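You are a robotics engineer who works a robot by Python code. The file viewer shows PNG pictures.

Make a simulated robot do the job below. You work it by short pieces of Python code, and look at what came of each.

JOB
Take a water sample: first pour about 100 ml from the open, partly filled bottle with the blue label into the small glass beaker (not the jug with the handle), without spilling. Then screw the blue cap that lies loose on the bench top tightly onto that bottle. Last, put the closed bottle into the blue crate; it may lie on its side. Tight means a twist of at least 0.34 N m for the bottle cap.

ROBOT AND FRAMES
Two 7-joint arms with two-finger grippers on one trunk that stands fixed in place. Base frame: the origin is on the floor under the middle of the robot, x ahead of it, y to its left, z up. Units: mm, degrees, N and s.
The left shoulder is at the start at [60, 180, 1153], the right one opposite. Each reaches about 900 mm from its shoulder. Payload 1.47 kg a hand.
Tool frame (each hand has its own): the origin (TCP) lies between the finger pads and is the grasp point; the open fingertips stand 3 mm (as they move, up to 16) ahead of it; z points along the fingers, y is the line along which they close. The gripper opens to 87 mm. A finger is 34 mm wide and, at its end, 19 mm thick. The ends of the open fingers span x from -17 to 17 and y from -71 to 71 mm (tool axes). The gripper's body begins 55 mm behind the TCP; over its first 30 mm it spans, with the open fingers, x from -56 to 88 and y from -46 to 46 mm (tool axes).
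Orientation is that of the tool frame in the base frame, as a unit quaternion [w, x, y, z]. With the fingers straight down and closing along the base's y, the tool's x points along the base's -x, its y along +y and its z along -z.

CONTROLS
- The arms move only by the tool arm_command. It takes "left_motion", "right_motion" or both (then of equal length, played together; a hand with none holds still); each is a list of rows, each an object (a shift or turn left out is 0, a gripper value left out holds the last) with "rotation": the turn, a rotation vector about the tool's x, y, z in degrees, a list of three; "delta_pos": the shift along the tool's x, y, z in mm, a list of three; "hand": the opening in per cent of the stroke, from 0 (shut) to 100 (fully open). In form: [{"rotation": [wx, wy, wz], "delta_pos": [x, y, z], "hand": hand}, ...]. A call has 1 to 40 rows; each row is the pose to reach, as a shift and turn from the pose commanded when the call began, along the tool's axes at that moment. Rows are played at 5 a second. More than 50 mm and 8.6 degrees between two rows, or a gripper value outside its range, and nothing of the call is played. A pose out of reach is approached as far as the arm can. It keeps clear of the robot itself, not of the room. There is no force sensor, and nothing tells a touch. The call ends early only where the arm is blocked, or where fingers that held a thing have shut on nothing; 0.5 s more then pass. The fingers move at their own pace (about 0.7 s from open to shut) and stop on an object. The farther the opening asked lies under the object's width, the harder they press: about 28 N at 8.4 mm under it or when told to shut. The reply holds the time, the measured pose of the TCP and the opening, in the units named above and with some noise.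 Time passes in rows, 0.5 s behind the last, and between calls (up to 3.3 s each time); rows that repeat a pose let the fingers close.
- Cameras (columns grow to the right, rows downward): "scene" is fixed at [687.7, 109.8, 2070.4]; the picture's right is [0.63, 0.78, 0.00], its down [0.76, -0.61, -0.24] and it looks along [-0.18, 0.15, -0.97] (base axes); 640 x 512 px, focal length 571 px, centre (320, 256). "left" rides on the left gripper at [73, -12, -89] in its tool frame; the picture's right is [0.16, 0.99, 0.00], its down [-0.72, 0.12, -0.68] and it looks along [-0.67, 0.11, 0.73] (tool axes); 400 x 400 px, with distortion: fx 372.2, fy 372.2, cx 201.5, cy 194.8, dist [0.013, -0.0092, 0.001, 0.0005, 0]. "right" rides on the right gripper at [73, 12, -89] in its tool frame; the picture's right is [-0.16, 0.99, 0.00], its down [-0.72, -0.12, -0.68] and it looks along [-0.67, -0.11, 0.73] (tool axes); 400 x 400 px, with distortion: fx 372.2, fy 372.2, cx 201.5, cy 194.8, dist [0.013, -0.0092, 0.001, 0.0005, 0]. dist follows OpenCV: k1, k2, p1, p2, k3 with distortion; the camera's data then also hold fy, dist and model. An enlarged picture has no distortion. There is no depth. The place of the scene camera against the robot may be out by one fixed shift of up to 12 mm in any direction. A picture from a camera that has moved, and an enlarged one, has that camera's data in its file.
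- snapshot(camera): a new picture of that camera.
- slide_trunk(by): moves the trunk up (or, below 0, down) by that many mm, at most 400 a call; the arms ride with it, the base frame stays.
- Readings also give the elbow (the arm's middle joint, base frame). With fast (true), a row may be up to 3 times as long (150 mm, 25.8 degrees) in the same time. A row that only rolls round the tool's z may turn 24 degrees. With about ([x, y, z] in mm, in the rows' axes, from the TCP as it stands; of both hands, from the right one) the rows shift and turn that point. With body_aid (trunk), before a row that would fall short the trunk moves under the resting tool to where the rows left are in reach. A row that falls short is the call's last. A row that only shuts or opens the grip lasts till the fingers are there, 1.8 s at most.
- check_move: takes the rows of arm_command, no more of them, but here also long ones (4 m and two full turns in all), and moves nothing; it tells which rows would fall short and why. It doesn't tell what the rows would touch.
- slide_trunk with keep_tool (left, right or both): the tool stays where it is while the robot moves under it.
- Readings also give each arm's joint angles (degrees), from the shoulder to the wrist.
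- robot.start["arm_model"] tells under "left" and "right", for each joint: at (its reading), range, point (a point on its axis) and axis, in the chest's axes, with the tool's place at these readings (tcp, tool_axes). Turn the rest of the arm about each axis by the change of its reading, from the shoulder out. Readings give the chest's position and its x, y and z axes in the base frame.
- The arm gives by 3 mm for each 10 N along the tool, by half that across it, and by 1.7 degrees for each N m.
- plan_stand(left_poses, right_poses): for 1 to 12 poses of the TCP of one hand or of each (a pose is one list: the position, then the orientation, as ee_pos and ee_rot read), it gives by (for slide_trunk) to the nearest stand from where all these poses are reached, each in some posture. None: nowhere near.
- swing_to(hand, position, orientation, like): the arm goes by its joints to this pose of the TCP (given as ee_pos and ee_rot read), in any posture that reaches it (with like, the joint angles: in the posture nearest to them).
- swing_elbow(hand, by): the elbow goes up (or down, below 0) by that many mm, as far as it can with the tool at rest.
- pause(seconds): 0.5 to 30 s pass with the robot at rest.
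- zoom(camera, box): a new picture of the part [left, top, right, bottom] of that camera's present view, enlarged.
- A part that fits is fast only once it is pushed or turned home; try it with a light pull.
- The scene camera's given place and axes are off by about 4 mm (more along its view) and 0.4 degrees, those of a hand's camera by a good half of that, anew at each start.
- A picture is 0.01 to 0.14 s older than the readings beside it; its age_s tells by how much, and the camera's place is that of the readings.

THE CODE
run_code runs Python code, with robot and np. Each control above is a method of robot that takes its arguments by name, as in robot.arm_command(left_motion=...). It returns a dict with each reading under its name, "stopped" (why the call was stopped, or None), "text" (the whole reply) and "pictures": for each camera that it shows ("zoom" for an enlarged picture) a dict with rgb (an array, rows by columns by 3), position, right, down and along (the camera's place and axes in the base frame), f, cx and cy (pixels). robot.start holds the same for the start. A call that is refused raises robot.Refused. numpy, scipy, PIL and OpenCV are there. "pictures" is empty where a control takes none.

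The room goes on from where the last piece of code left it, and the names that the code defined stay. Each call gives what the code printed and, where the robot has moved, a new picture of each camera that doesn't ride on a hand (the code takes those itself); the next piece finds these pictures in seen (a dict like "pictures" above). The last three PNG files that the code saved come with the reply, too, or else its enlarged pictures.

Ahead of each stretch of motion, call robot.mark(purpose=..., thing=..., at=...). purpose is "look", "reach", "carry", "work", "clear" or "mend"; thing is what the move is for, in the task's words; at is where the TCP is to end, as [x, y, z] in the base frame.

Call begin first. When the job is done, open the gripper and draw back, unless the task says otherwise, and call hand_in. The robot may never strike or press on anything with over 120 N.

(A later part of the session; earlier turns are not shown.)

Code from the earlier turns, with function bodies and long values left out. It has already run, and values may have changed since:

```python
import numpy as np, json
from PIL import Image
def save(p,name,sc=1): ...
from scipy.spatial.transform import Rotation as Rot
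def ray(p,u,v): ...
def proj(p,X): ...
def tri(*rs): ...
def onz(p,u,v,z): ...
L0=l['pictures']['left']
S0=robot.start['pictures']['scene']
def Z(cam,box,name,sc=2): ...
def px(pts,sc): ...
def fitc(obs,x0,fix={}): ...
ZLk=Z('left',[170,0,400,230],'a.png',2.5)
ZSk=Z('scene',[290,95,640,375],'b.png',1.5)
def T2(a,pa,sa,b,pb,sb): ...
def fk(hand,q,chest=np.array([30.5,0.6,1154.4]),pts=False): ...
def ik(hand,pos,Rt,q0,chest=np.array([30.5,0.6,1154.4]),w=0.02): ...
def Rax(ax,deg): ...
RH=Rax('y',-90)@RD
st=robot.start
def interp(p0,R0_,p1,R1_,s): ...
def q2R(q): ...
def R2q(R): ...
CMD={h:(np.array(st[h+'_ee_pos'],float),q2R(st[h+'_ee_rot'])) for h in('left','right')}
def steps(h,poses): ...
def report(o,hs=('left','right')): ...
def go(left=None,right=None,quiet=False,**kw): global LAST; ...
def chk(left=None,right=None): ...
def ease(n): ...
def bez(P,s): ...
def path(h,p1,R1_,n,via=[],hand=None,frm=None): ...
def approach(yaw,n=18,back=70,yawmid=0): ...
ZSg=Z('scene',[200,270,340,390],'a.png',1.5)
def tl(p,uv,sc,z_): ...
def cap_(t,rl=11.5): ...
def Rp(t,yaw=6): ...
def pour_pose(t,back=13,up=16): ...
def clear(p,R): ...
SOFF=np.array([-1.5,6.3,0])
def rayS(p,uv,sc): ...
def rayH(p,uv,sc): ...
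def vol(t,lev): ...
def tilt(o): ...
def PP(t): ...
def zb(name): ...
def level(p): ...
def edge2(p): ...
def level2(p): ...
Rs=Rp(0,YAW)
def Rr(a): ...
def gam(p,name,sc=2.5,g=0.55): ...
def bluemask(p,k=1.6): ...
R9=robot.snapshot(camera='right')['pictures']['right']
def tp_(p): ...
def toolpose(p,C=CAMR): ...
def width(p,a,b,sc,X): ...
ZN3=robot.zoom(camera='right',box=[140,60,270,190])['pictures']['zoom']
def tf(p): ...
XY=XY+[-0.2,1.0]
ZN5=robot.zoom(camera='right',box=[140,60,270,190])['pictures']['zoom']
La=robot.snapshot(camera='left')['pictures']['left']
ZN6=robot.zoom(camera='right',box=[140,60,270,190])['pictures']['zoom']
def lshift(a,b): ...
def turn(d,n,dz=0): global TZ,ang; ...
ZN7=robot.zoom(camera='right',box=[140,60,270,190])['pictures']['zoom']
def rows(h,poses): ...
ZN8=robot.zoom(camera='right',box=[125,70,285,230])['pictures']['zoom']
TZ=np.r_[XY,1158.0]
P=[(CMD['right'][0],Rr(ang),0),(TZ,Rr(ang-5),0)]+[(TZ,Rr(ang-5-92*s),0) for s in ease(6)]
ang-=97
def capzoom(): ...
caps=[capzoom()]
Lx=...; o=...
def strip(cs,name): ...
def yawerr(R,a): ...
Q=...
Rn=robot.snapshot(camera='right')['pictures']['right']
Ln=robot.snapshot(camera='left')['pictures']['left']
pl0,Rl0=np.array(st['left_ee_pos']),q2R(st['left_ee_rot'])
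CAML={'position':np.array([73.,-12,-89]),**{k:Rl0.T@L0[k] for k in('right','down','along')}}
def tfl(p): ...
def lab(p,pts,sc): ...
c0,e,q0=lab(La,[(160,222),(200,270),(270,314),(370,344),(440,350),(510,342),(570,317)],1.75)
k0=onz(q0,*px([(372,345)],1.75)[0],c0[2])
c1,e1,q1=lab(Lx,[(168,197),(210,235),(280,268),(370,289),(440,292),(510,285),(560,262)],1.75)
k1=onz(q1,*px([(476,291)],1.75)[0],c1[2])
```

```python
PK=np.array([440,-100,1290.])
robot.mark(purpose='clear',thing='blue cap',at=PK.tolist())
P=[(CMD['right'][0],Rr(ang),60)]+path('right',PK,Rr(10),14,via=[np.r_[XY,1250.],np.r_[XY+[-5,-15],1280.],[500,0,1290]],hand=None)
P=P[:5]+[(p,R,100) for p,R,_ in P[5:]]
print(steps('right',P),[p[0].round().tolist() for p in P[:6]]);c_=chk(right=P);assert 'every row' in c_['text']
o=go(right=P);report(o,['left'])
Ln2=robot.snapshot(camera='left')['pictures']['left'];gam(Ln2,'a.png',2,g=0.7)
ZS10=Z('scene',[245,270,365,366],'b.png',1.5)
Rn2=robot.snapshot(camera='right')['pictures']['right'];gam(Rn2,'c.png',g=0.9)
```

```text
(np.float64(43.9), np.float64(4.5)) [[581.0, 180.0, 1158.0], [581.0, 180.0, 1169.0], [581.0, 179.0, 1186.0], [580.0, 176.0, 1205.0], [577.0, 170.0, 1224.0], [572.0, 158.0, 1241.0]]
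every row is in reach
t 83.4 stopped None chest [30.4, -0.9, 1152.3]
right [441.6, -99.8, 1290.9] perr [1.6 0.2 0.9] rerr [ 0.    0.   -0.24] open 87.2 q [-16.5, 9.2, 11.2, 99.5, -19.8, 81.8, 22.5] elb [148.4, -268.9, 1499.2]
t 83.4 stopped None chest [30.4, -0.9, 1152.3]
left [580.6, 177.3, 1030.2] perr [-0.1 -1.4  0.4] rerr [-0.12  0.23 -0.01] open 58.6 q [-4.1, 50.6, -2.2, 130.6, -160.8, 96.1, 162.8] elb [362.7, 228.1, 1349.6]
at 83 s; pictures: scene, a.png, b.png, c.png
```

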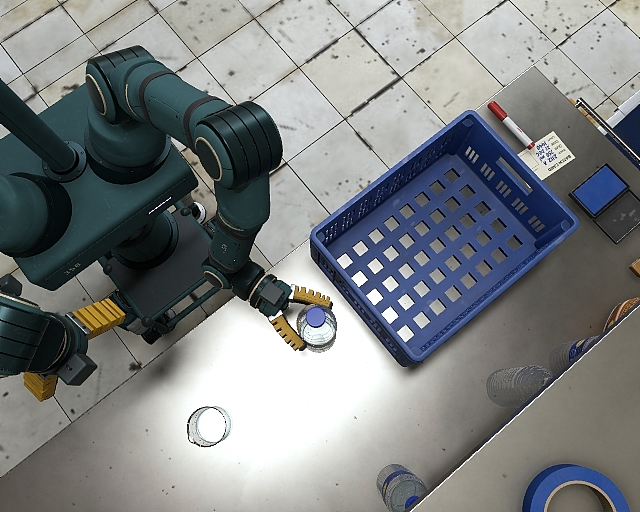

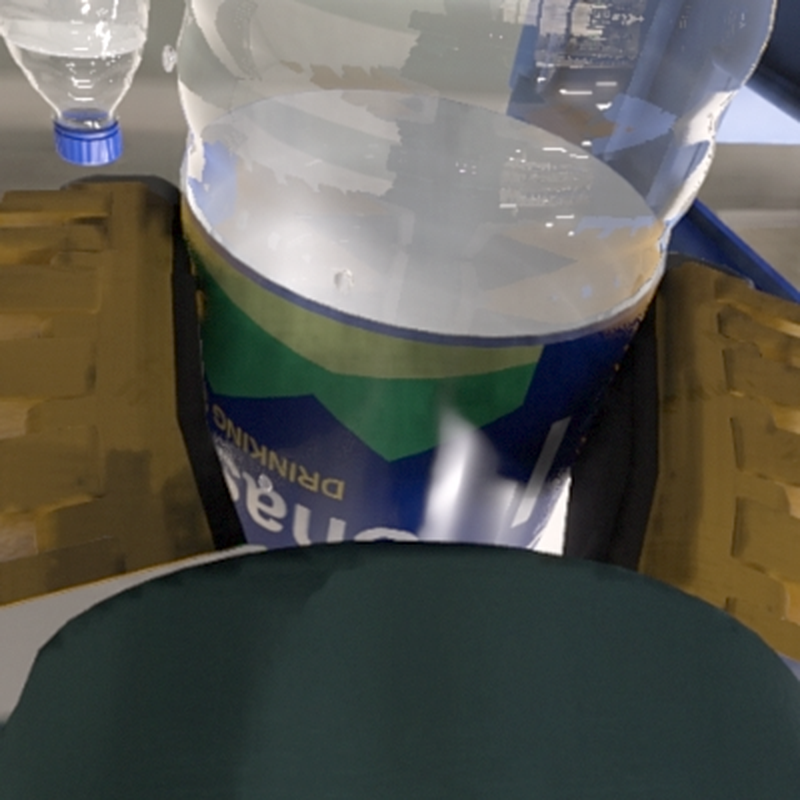

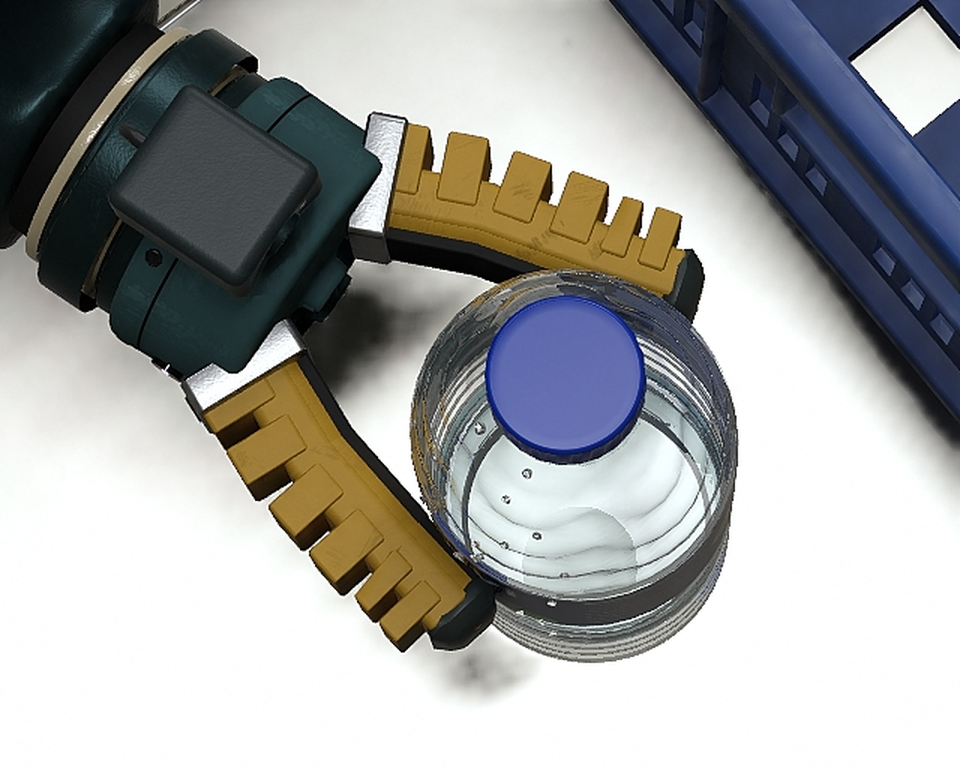

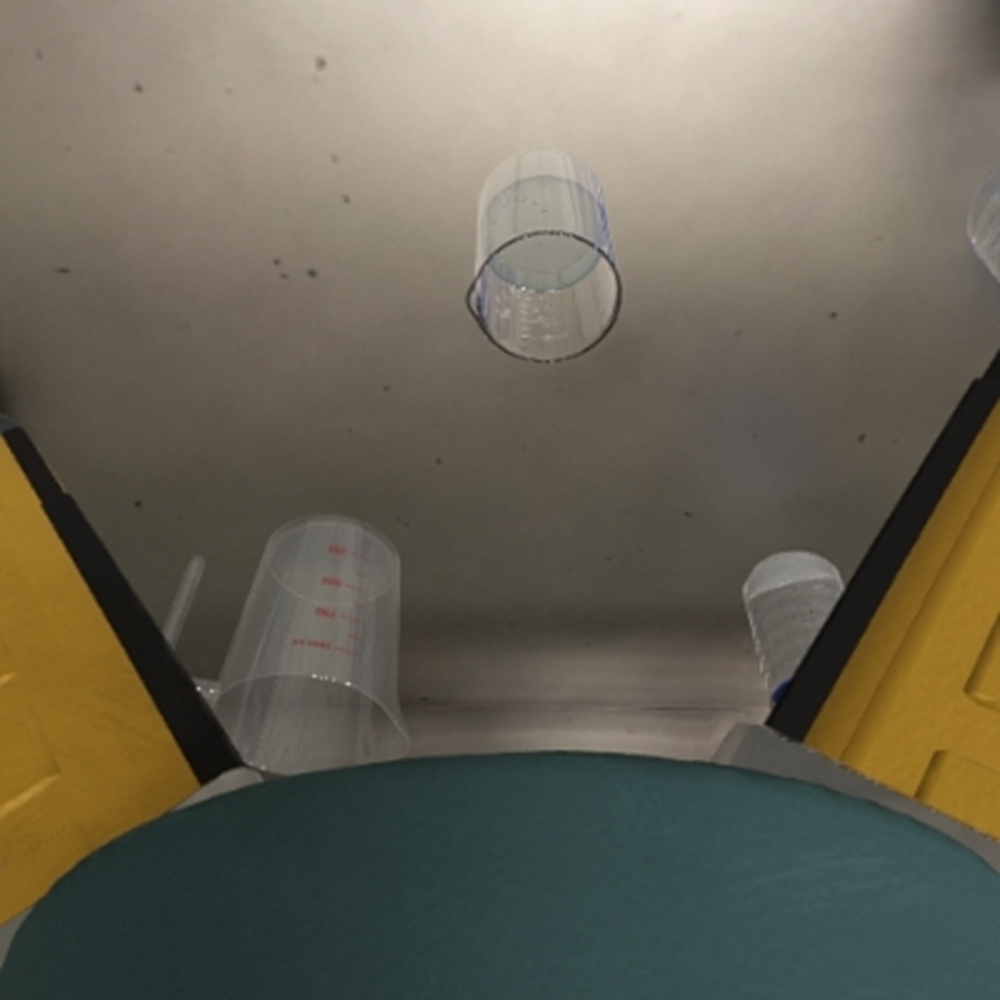

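```python
def So(p):
    q=dict(p);q['position']=p['position']+SOFF;return q
print('cap',onz(So(ZS10),*px([(565,375)],1.5)[0],1156),'base',fitc([(So(ZS10),px([(500,628),(545,655),(600,663),(660,645),(710,595),(727,550)],1.5))],[595,180,909,35.5],{'z':909,'r':35.5}))
print('ref: first mouth',onz(So(ZSg),*px([(662,564)],1.5)[0],1150))
for uv in ((71,380),(493,53),(780,353),(350,715)): print('inner rim',onz(So(ZSk),*px([uv],1.5)[0],1070).round())
print('floor',tri(rayH(ZLk,(146,586),2.5),rayS(ZSk,(316,679),1.5)),tri(rayH(ZLk,(835,684),2.5),rayS(ZSk,(639,407),1.5)))
def arm_clear(q):
    pos,R,Pt=fk('left',q,pts=True)
    xs=np.linspace(455,748,40);ys=np.linspace(280,672,50)
    rim=np.array([(x,y,1071) for x in xs for y in(284,668)]+[(x,y,1071) for y in ys for x in(460,745)])
    def sd(a,b):
        t=np.clip((rim-a)@(b-a)/((b-a)@(b-a)),0,1);return round(float(np.linalg.norm(rim-a-np.outer(t,b-a),axis=1).min()))
    return sd(Pt[4],Pt[5]),sd(Pt[5],pos),Pt[5].round().tolist()
for yaw,bc in ((70,[655,580]),(80,[640,585]),(88,[630,590])):
    Rc=Rp(0,yaw);GC=np.r_[bc,1039.]-12.5*Rc[:,2]
    p0=CMD['left'][0];q=np.array(o['left_joint angles'])
    W=[(p0,Rs),(p0+[0,0,200],Rp(0,25)),(GC+[0,0,195],Rc),(GC,Rc)]
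    for a_,b_ in zip(W,W[1:]):
        for s in np.linspace(.1,1,10): q,e=ik('left',*interp(*a_,*b_,s),q)
        print(yaw,q.round(),e.round(1),arm_clear(q))
    chk(left=W[1:])
ZBf=Z('right',[172,52,272,152],'a.png',2.5)
```

```text
cap [ 587.68511879  186.58628485 1156.        ] base (array([593.9, 187.5, 909. ,  35.5]), 0.18)
ref: first mouth [ 621.06741413  124.61156474 1150.        ]
inner rim [ 460.  289. 1070.]
inner rim [ 460.  667. 1070.]
inner rim [ 742.  668. 1070.]
inner rim [ 741.  288. 1070.]
floor (array([714.79646064, 312.14531   , 910.38628313]), [1.2, 1.2]) (array([714.52217095, 637.27708134, 914.47822684]), [2.1, 2.1])
70 [ -12.   22.    5.  130. -139.   78.  142.] 0.0 (248, 191, [406.0, 97.0, 1230.0])
70 [  11.   35.  -10.   84. -124.   65.  129.] 0.0 (193, 188, [585.0, 387.0, 1234.0])
70 [  17.   55.  -11.   83. -131.   72.  148.] 0.0 (83, 100, [585.0, 387.0, 1039.0])
every row is in reach
80 [ -12.   22.    5.  130. -139.   78.  142.] 0.0 (248, 191, [406.0, 97.0, 1230.0])
80 [  11.   38.  -10.   80. -117.   73.  124.] 0.0 (191, 189, [604.0, 383.0, 1234.0])
80 [  16.   57.  -11.   78. -121.   77.  143.] 0.0 (93, 101, [604.0, 383.0, 1039.0])
every row is in reach
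88 [ -12.   22.    5.  130. -139.   78.  142.] 0.0 (248, 191, [406.0, 97.0, 1230.0])
88 [  11.   41.   -9.   74. -111.   79.  121.] 0.0 (192, 186, [623.0, 385.0, 1234.0])
88 [  17.   59.  -10.   72. -114.   81.  139.] 0.0 (94, 96, [623.0, 385.0, 1039.0])
every row is in reach
at 83 s; pictures: scene, a.png
```

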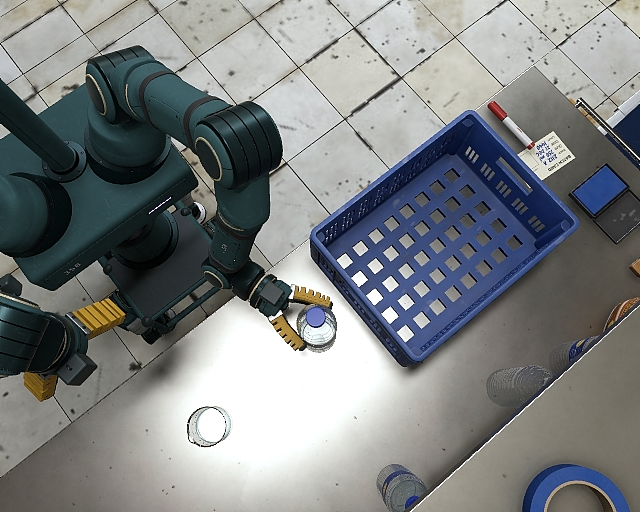

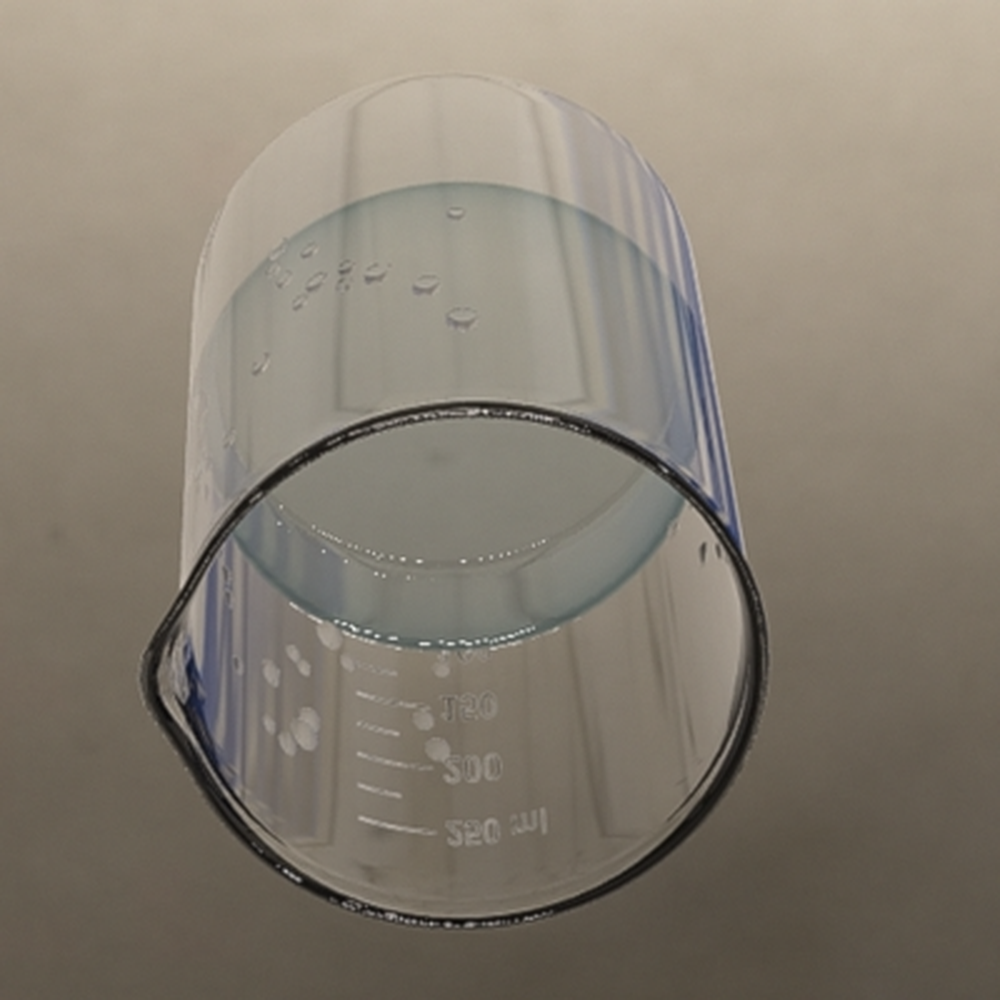

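```python
from scipy.interpolate import PchipInterpolator
def spl(W,Y,n):
    W=np.array(W,float);d=np.r_[0,np.cumsum(np.linalg.norm(np.diff(W,axis=0),axis=1))];d/=d[-1]
    f=PchipInterpolator(d,W);g=PchipInterpolator(d,Y)
    return [(f(s),Rp(0,float(g(s)))) for s in ease(n)]
YC=78;Rc=Rp(0,YC);GC=np.array([644,583,1043.])-12.5*Rc[:,2]
p0=CMD['left'][0]
P=spl([p0,p0+[0,0,120],p0+[3,18,192],[598,275,1243],[622,440,1245],GC+[-2,-25,170],GC+[0,0,95],GC],[17,20,26,38,62,76,YC,YC],36)
P+=[(GC+[0,0,-2.5],Rc),(GC+[0,0,-4],Rc)]
xs=np.linspace(455,748,60);ys=np.linspace(280,672,80)
rim=np.array([(x,y,1071) for x in xs for y in(272,289,667,682)]+[(x,y,1071) for y in ys for x in(447,461,742,755)])
def bclear(p,R):
    c=p+15*R[:,2];return round(float(np.hypot(np.maximum(np.linalg.norm(rim[:,:2]-c[:2],axis=1)-37,0),max(c[2]-131-1071,0)).min()))
q=np.array(o['left_joint angles']);cl=[]
for p,R in P: q,e=ik('left',p,R,q);cl.append((bclear(p,R),)+arm_clear(q)[:2])
print(np.min(cl,0),steps('left',P));c_=chk(left=P)
assert 'every row' in c_['text'] and np.min(cl,0)[0]>25 and np.min(cl,0)[1]>80
robot.mark(purpose='carry',thing='closed bottle into the blue crate',at=P[-1][0].tolist())
o=go(left=P)
Lc=robot.snapshot(camera='left')['pictures']['left'];gam(Lc,'a.png',2,g=0.7)
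ZSc=Z('scene',[380,95,600,285],'b.png',1.5)
```

```text
[33 92 97] (np.float64(30.2), np.float64(4.1))
every row is in reach
t 91.1 stopped None chest [29.8, 0.2, 1154.4]
left [640.3, 571.0, 1042.2] perr [-1.1  0.2  3.2] rerr [ 0.1  -0.13  0.18] open 58.6 q [14.8, 56.7, -13.6, 78.8, -121.8, 75.0, 144.4] elb [369.5, 325.7, 1282.1]
at 91 s; pictures: scene, a.png, b.png
```

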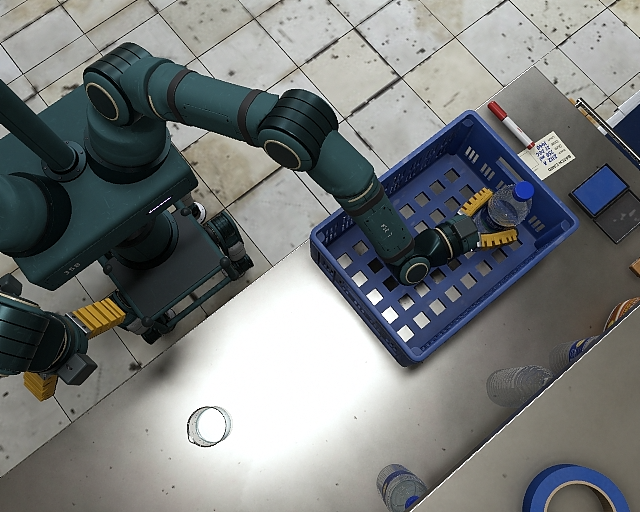

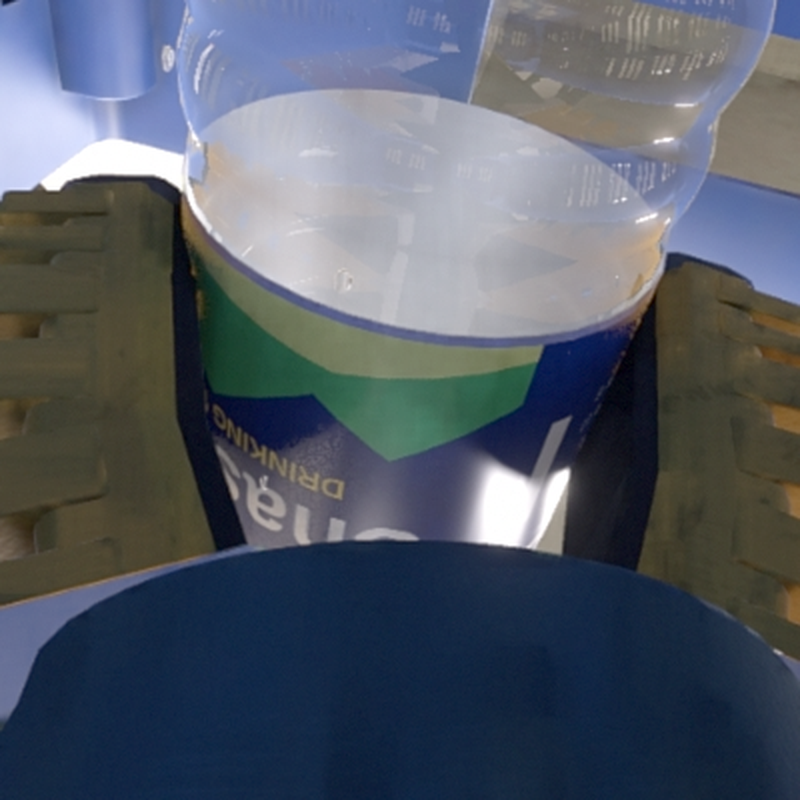

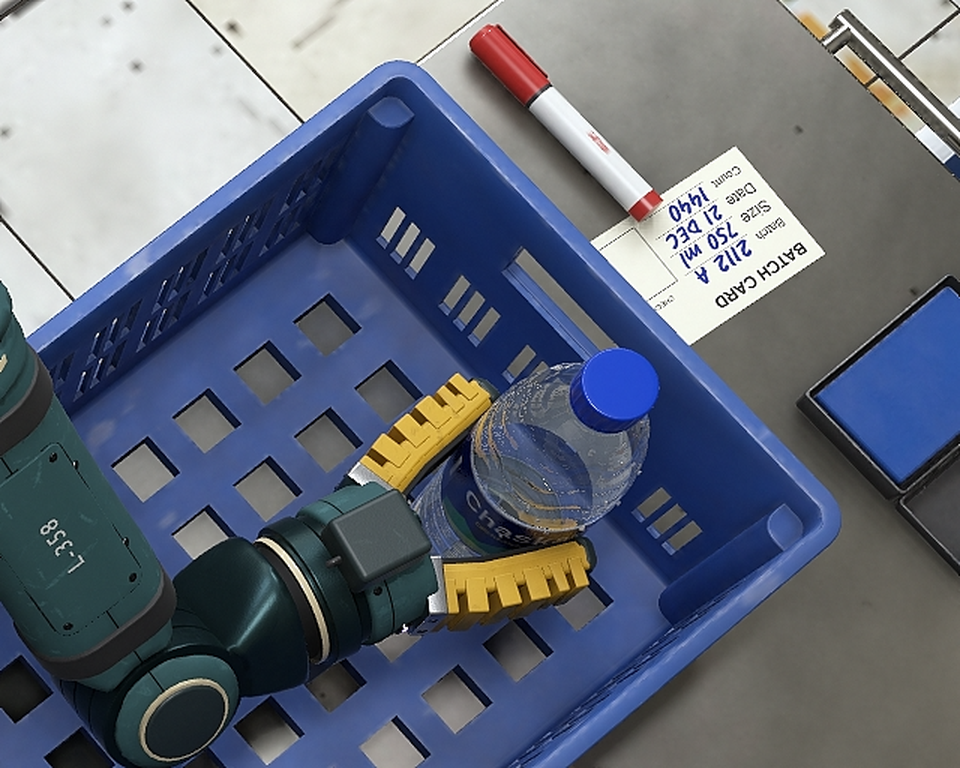

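```python
p0=CMD['left'][0];END=np.array([590,450,1260.])
robot.mark(purpose='clear',thing='closed bottle in the blue crate',at=END.tolist())
pa=p0+[0,0,2.5]
P=[(p0+[0,0,1.5],Rc,68),(pa,Rc,82),(pa-2*Rc[:,2],Rc,100),(pa-5*Rc[:,2]+[0,0,1],Rc,100)]
pb=P[-1][0]
P+=spl([pb,pb-12*Rc[:,2]+[0,0,30],pb-25*Rc[:,2]+[0,0,110],pb-60*Rc[:,2]+[-5,0,180],END],[YC,YC,YC,75,66],16)
q=np.array(o['left_joint angles']);cl=[]
for p in P: q,e=ik('left',p[0],p[1],q);cl.append(arm_clear(q)[:2])
print(np.min(cl,0),steps('left',P));c_=chk(left=P)
assert 'every row' in c_['text'] and np.min(cl)>78
o=go(left=P);report(o,['right'])
ZSe=Z('scene',[290,95,640,375],'a.png',1.5)
ZSe2=Z('scene',[450,160,570,256],'b.png',1.5)
Image.fromarray(np.hstack([S0['rgb'],robot.snapshot(camera='scene')['pictures']['scene']['rgb']])).save('c.png')
```

```text
[81 81] (np.float64(23.8), np.float64(2.0))
every row is in reach
t 95.4 stopped None chest [29.0, 0.4, 1153.7]
left [589.7, 451.1, 1259.2] perr [-0.3  1.1 -0.8] rerr [ 0.29 -0.    0.05] open 87.1 q [-0.6, 22.8, -9.1, 107.8, -123.5, 77.2, 132.3] elb [237.7, 292.3, 1454.9]
t 95.4 stopped None chest [29.0, 0.4, 1153.7]
right [441.6, -99.4, 1291.1] perr [1.6 0.6 1.1] rerr [-0.11 -0.01 -0.13] open 87.2 q [-16.6, 9.2, 11.3, 99.5, -19.8, 81.8, 22.6] elb [148.6, -268.3, 1494.7]
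at 95 s; pictures: scene, a.png, b.png, c.png
```

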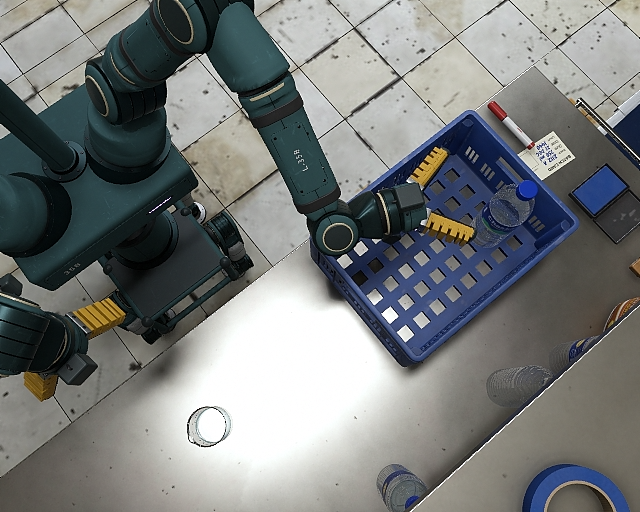

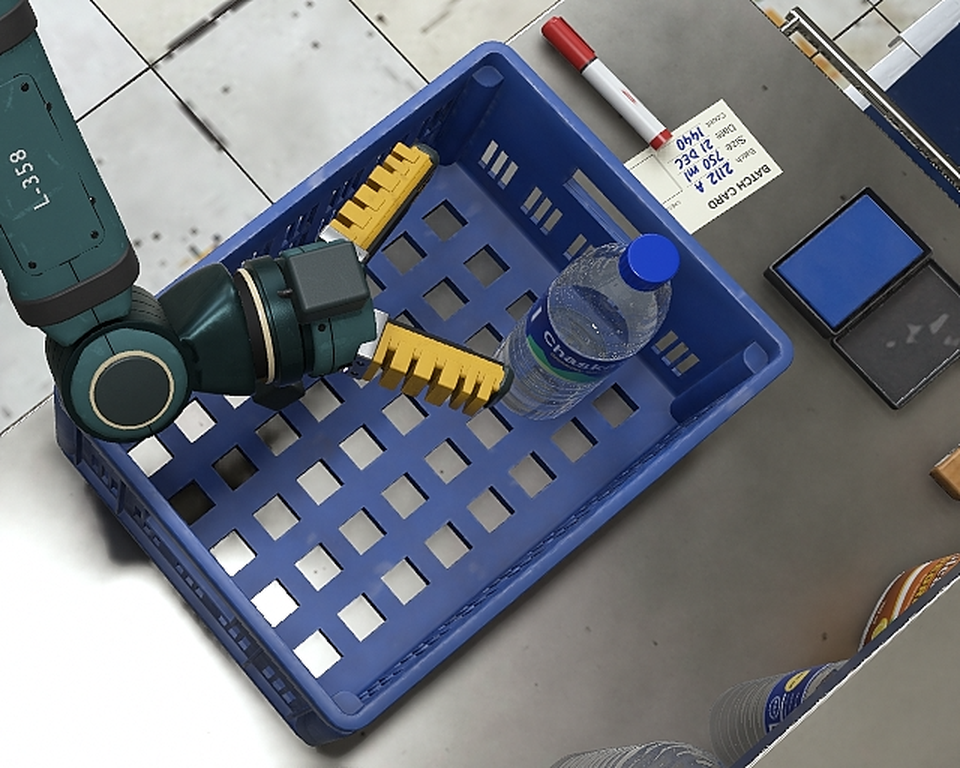

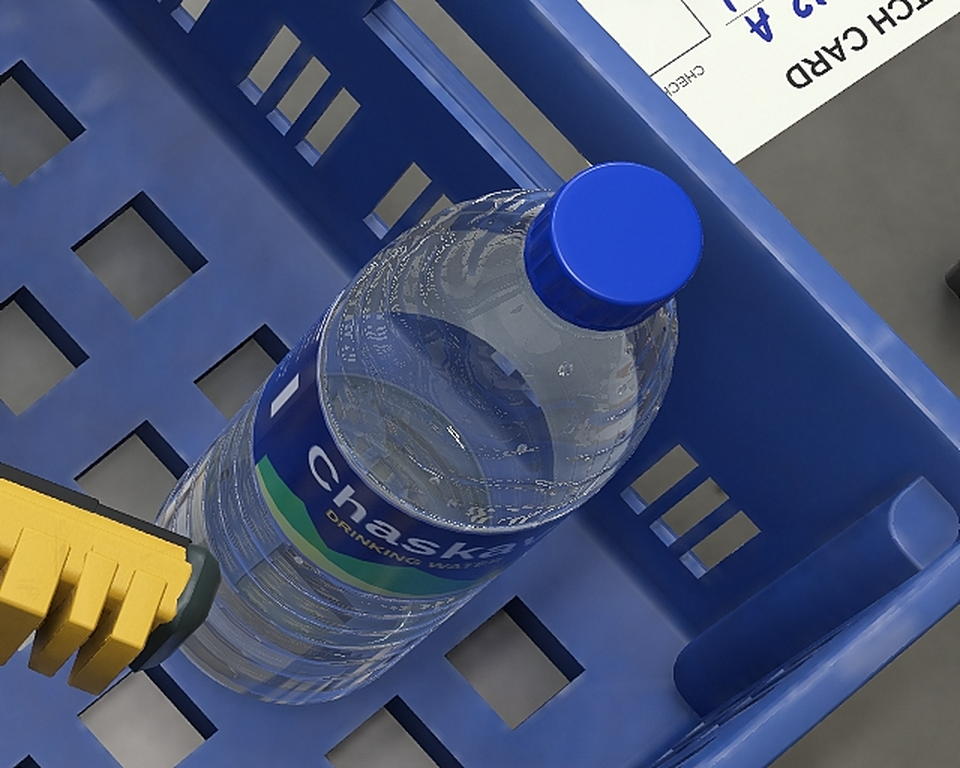

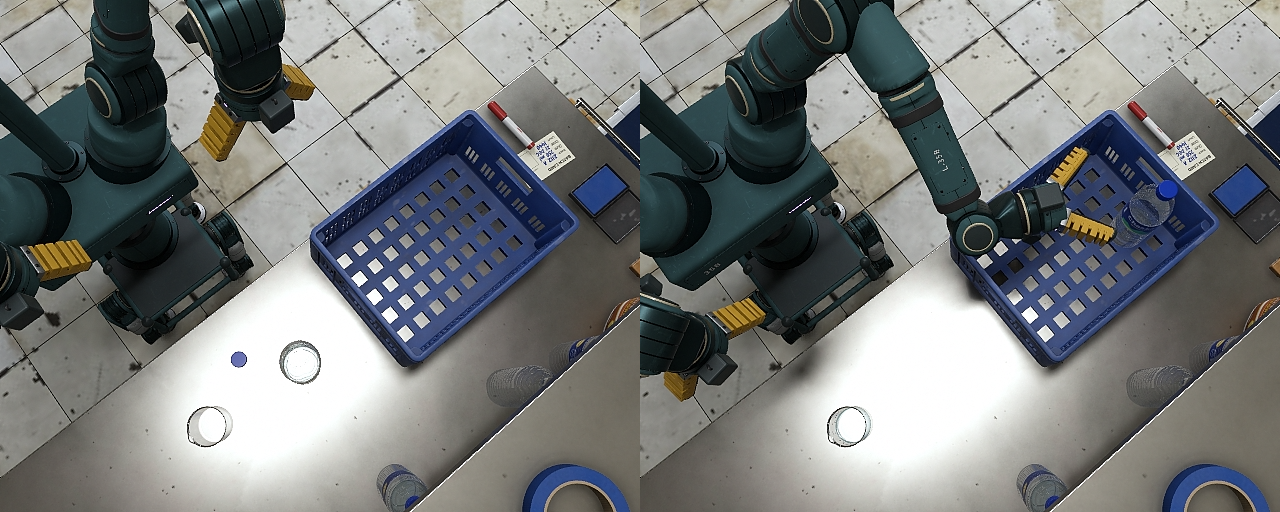

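Request:
hand_in()

```text
Handed in.
```

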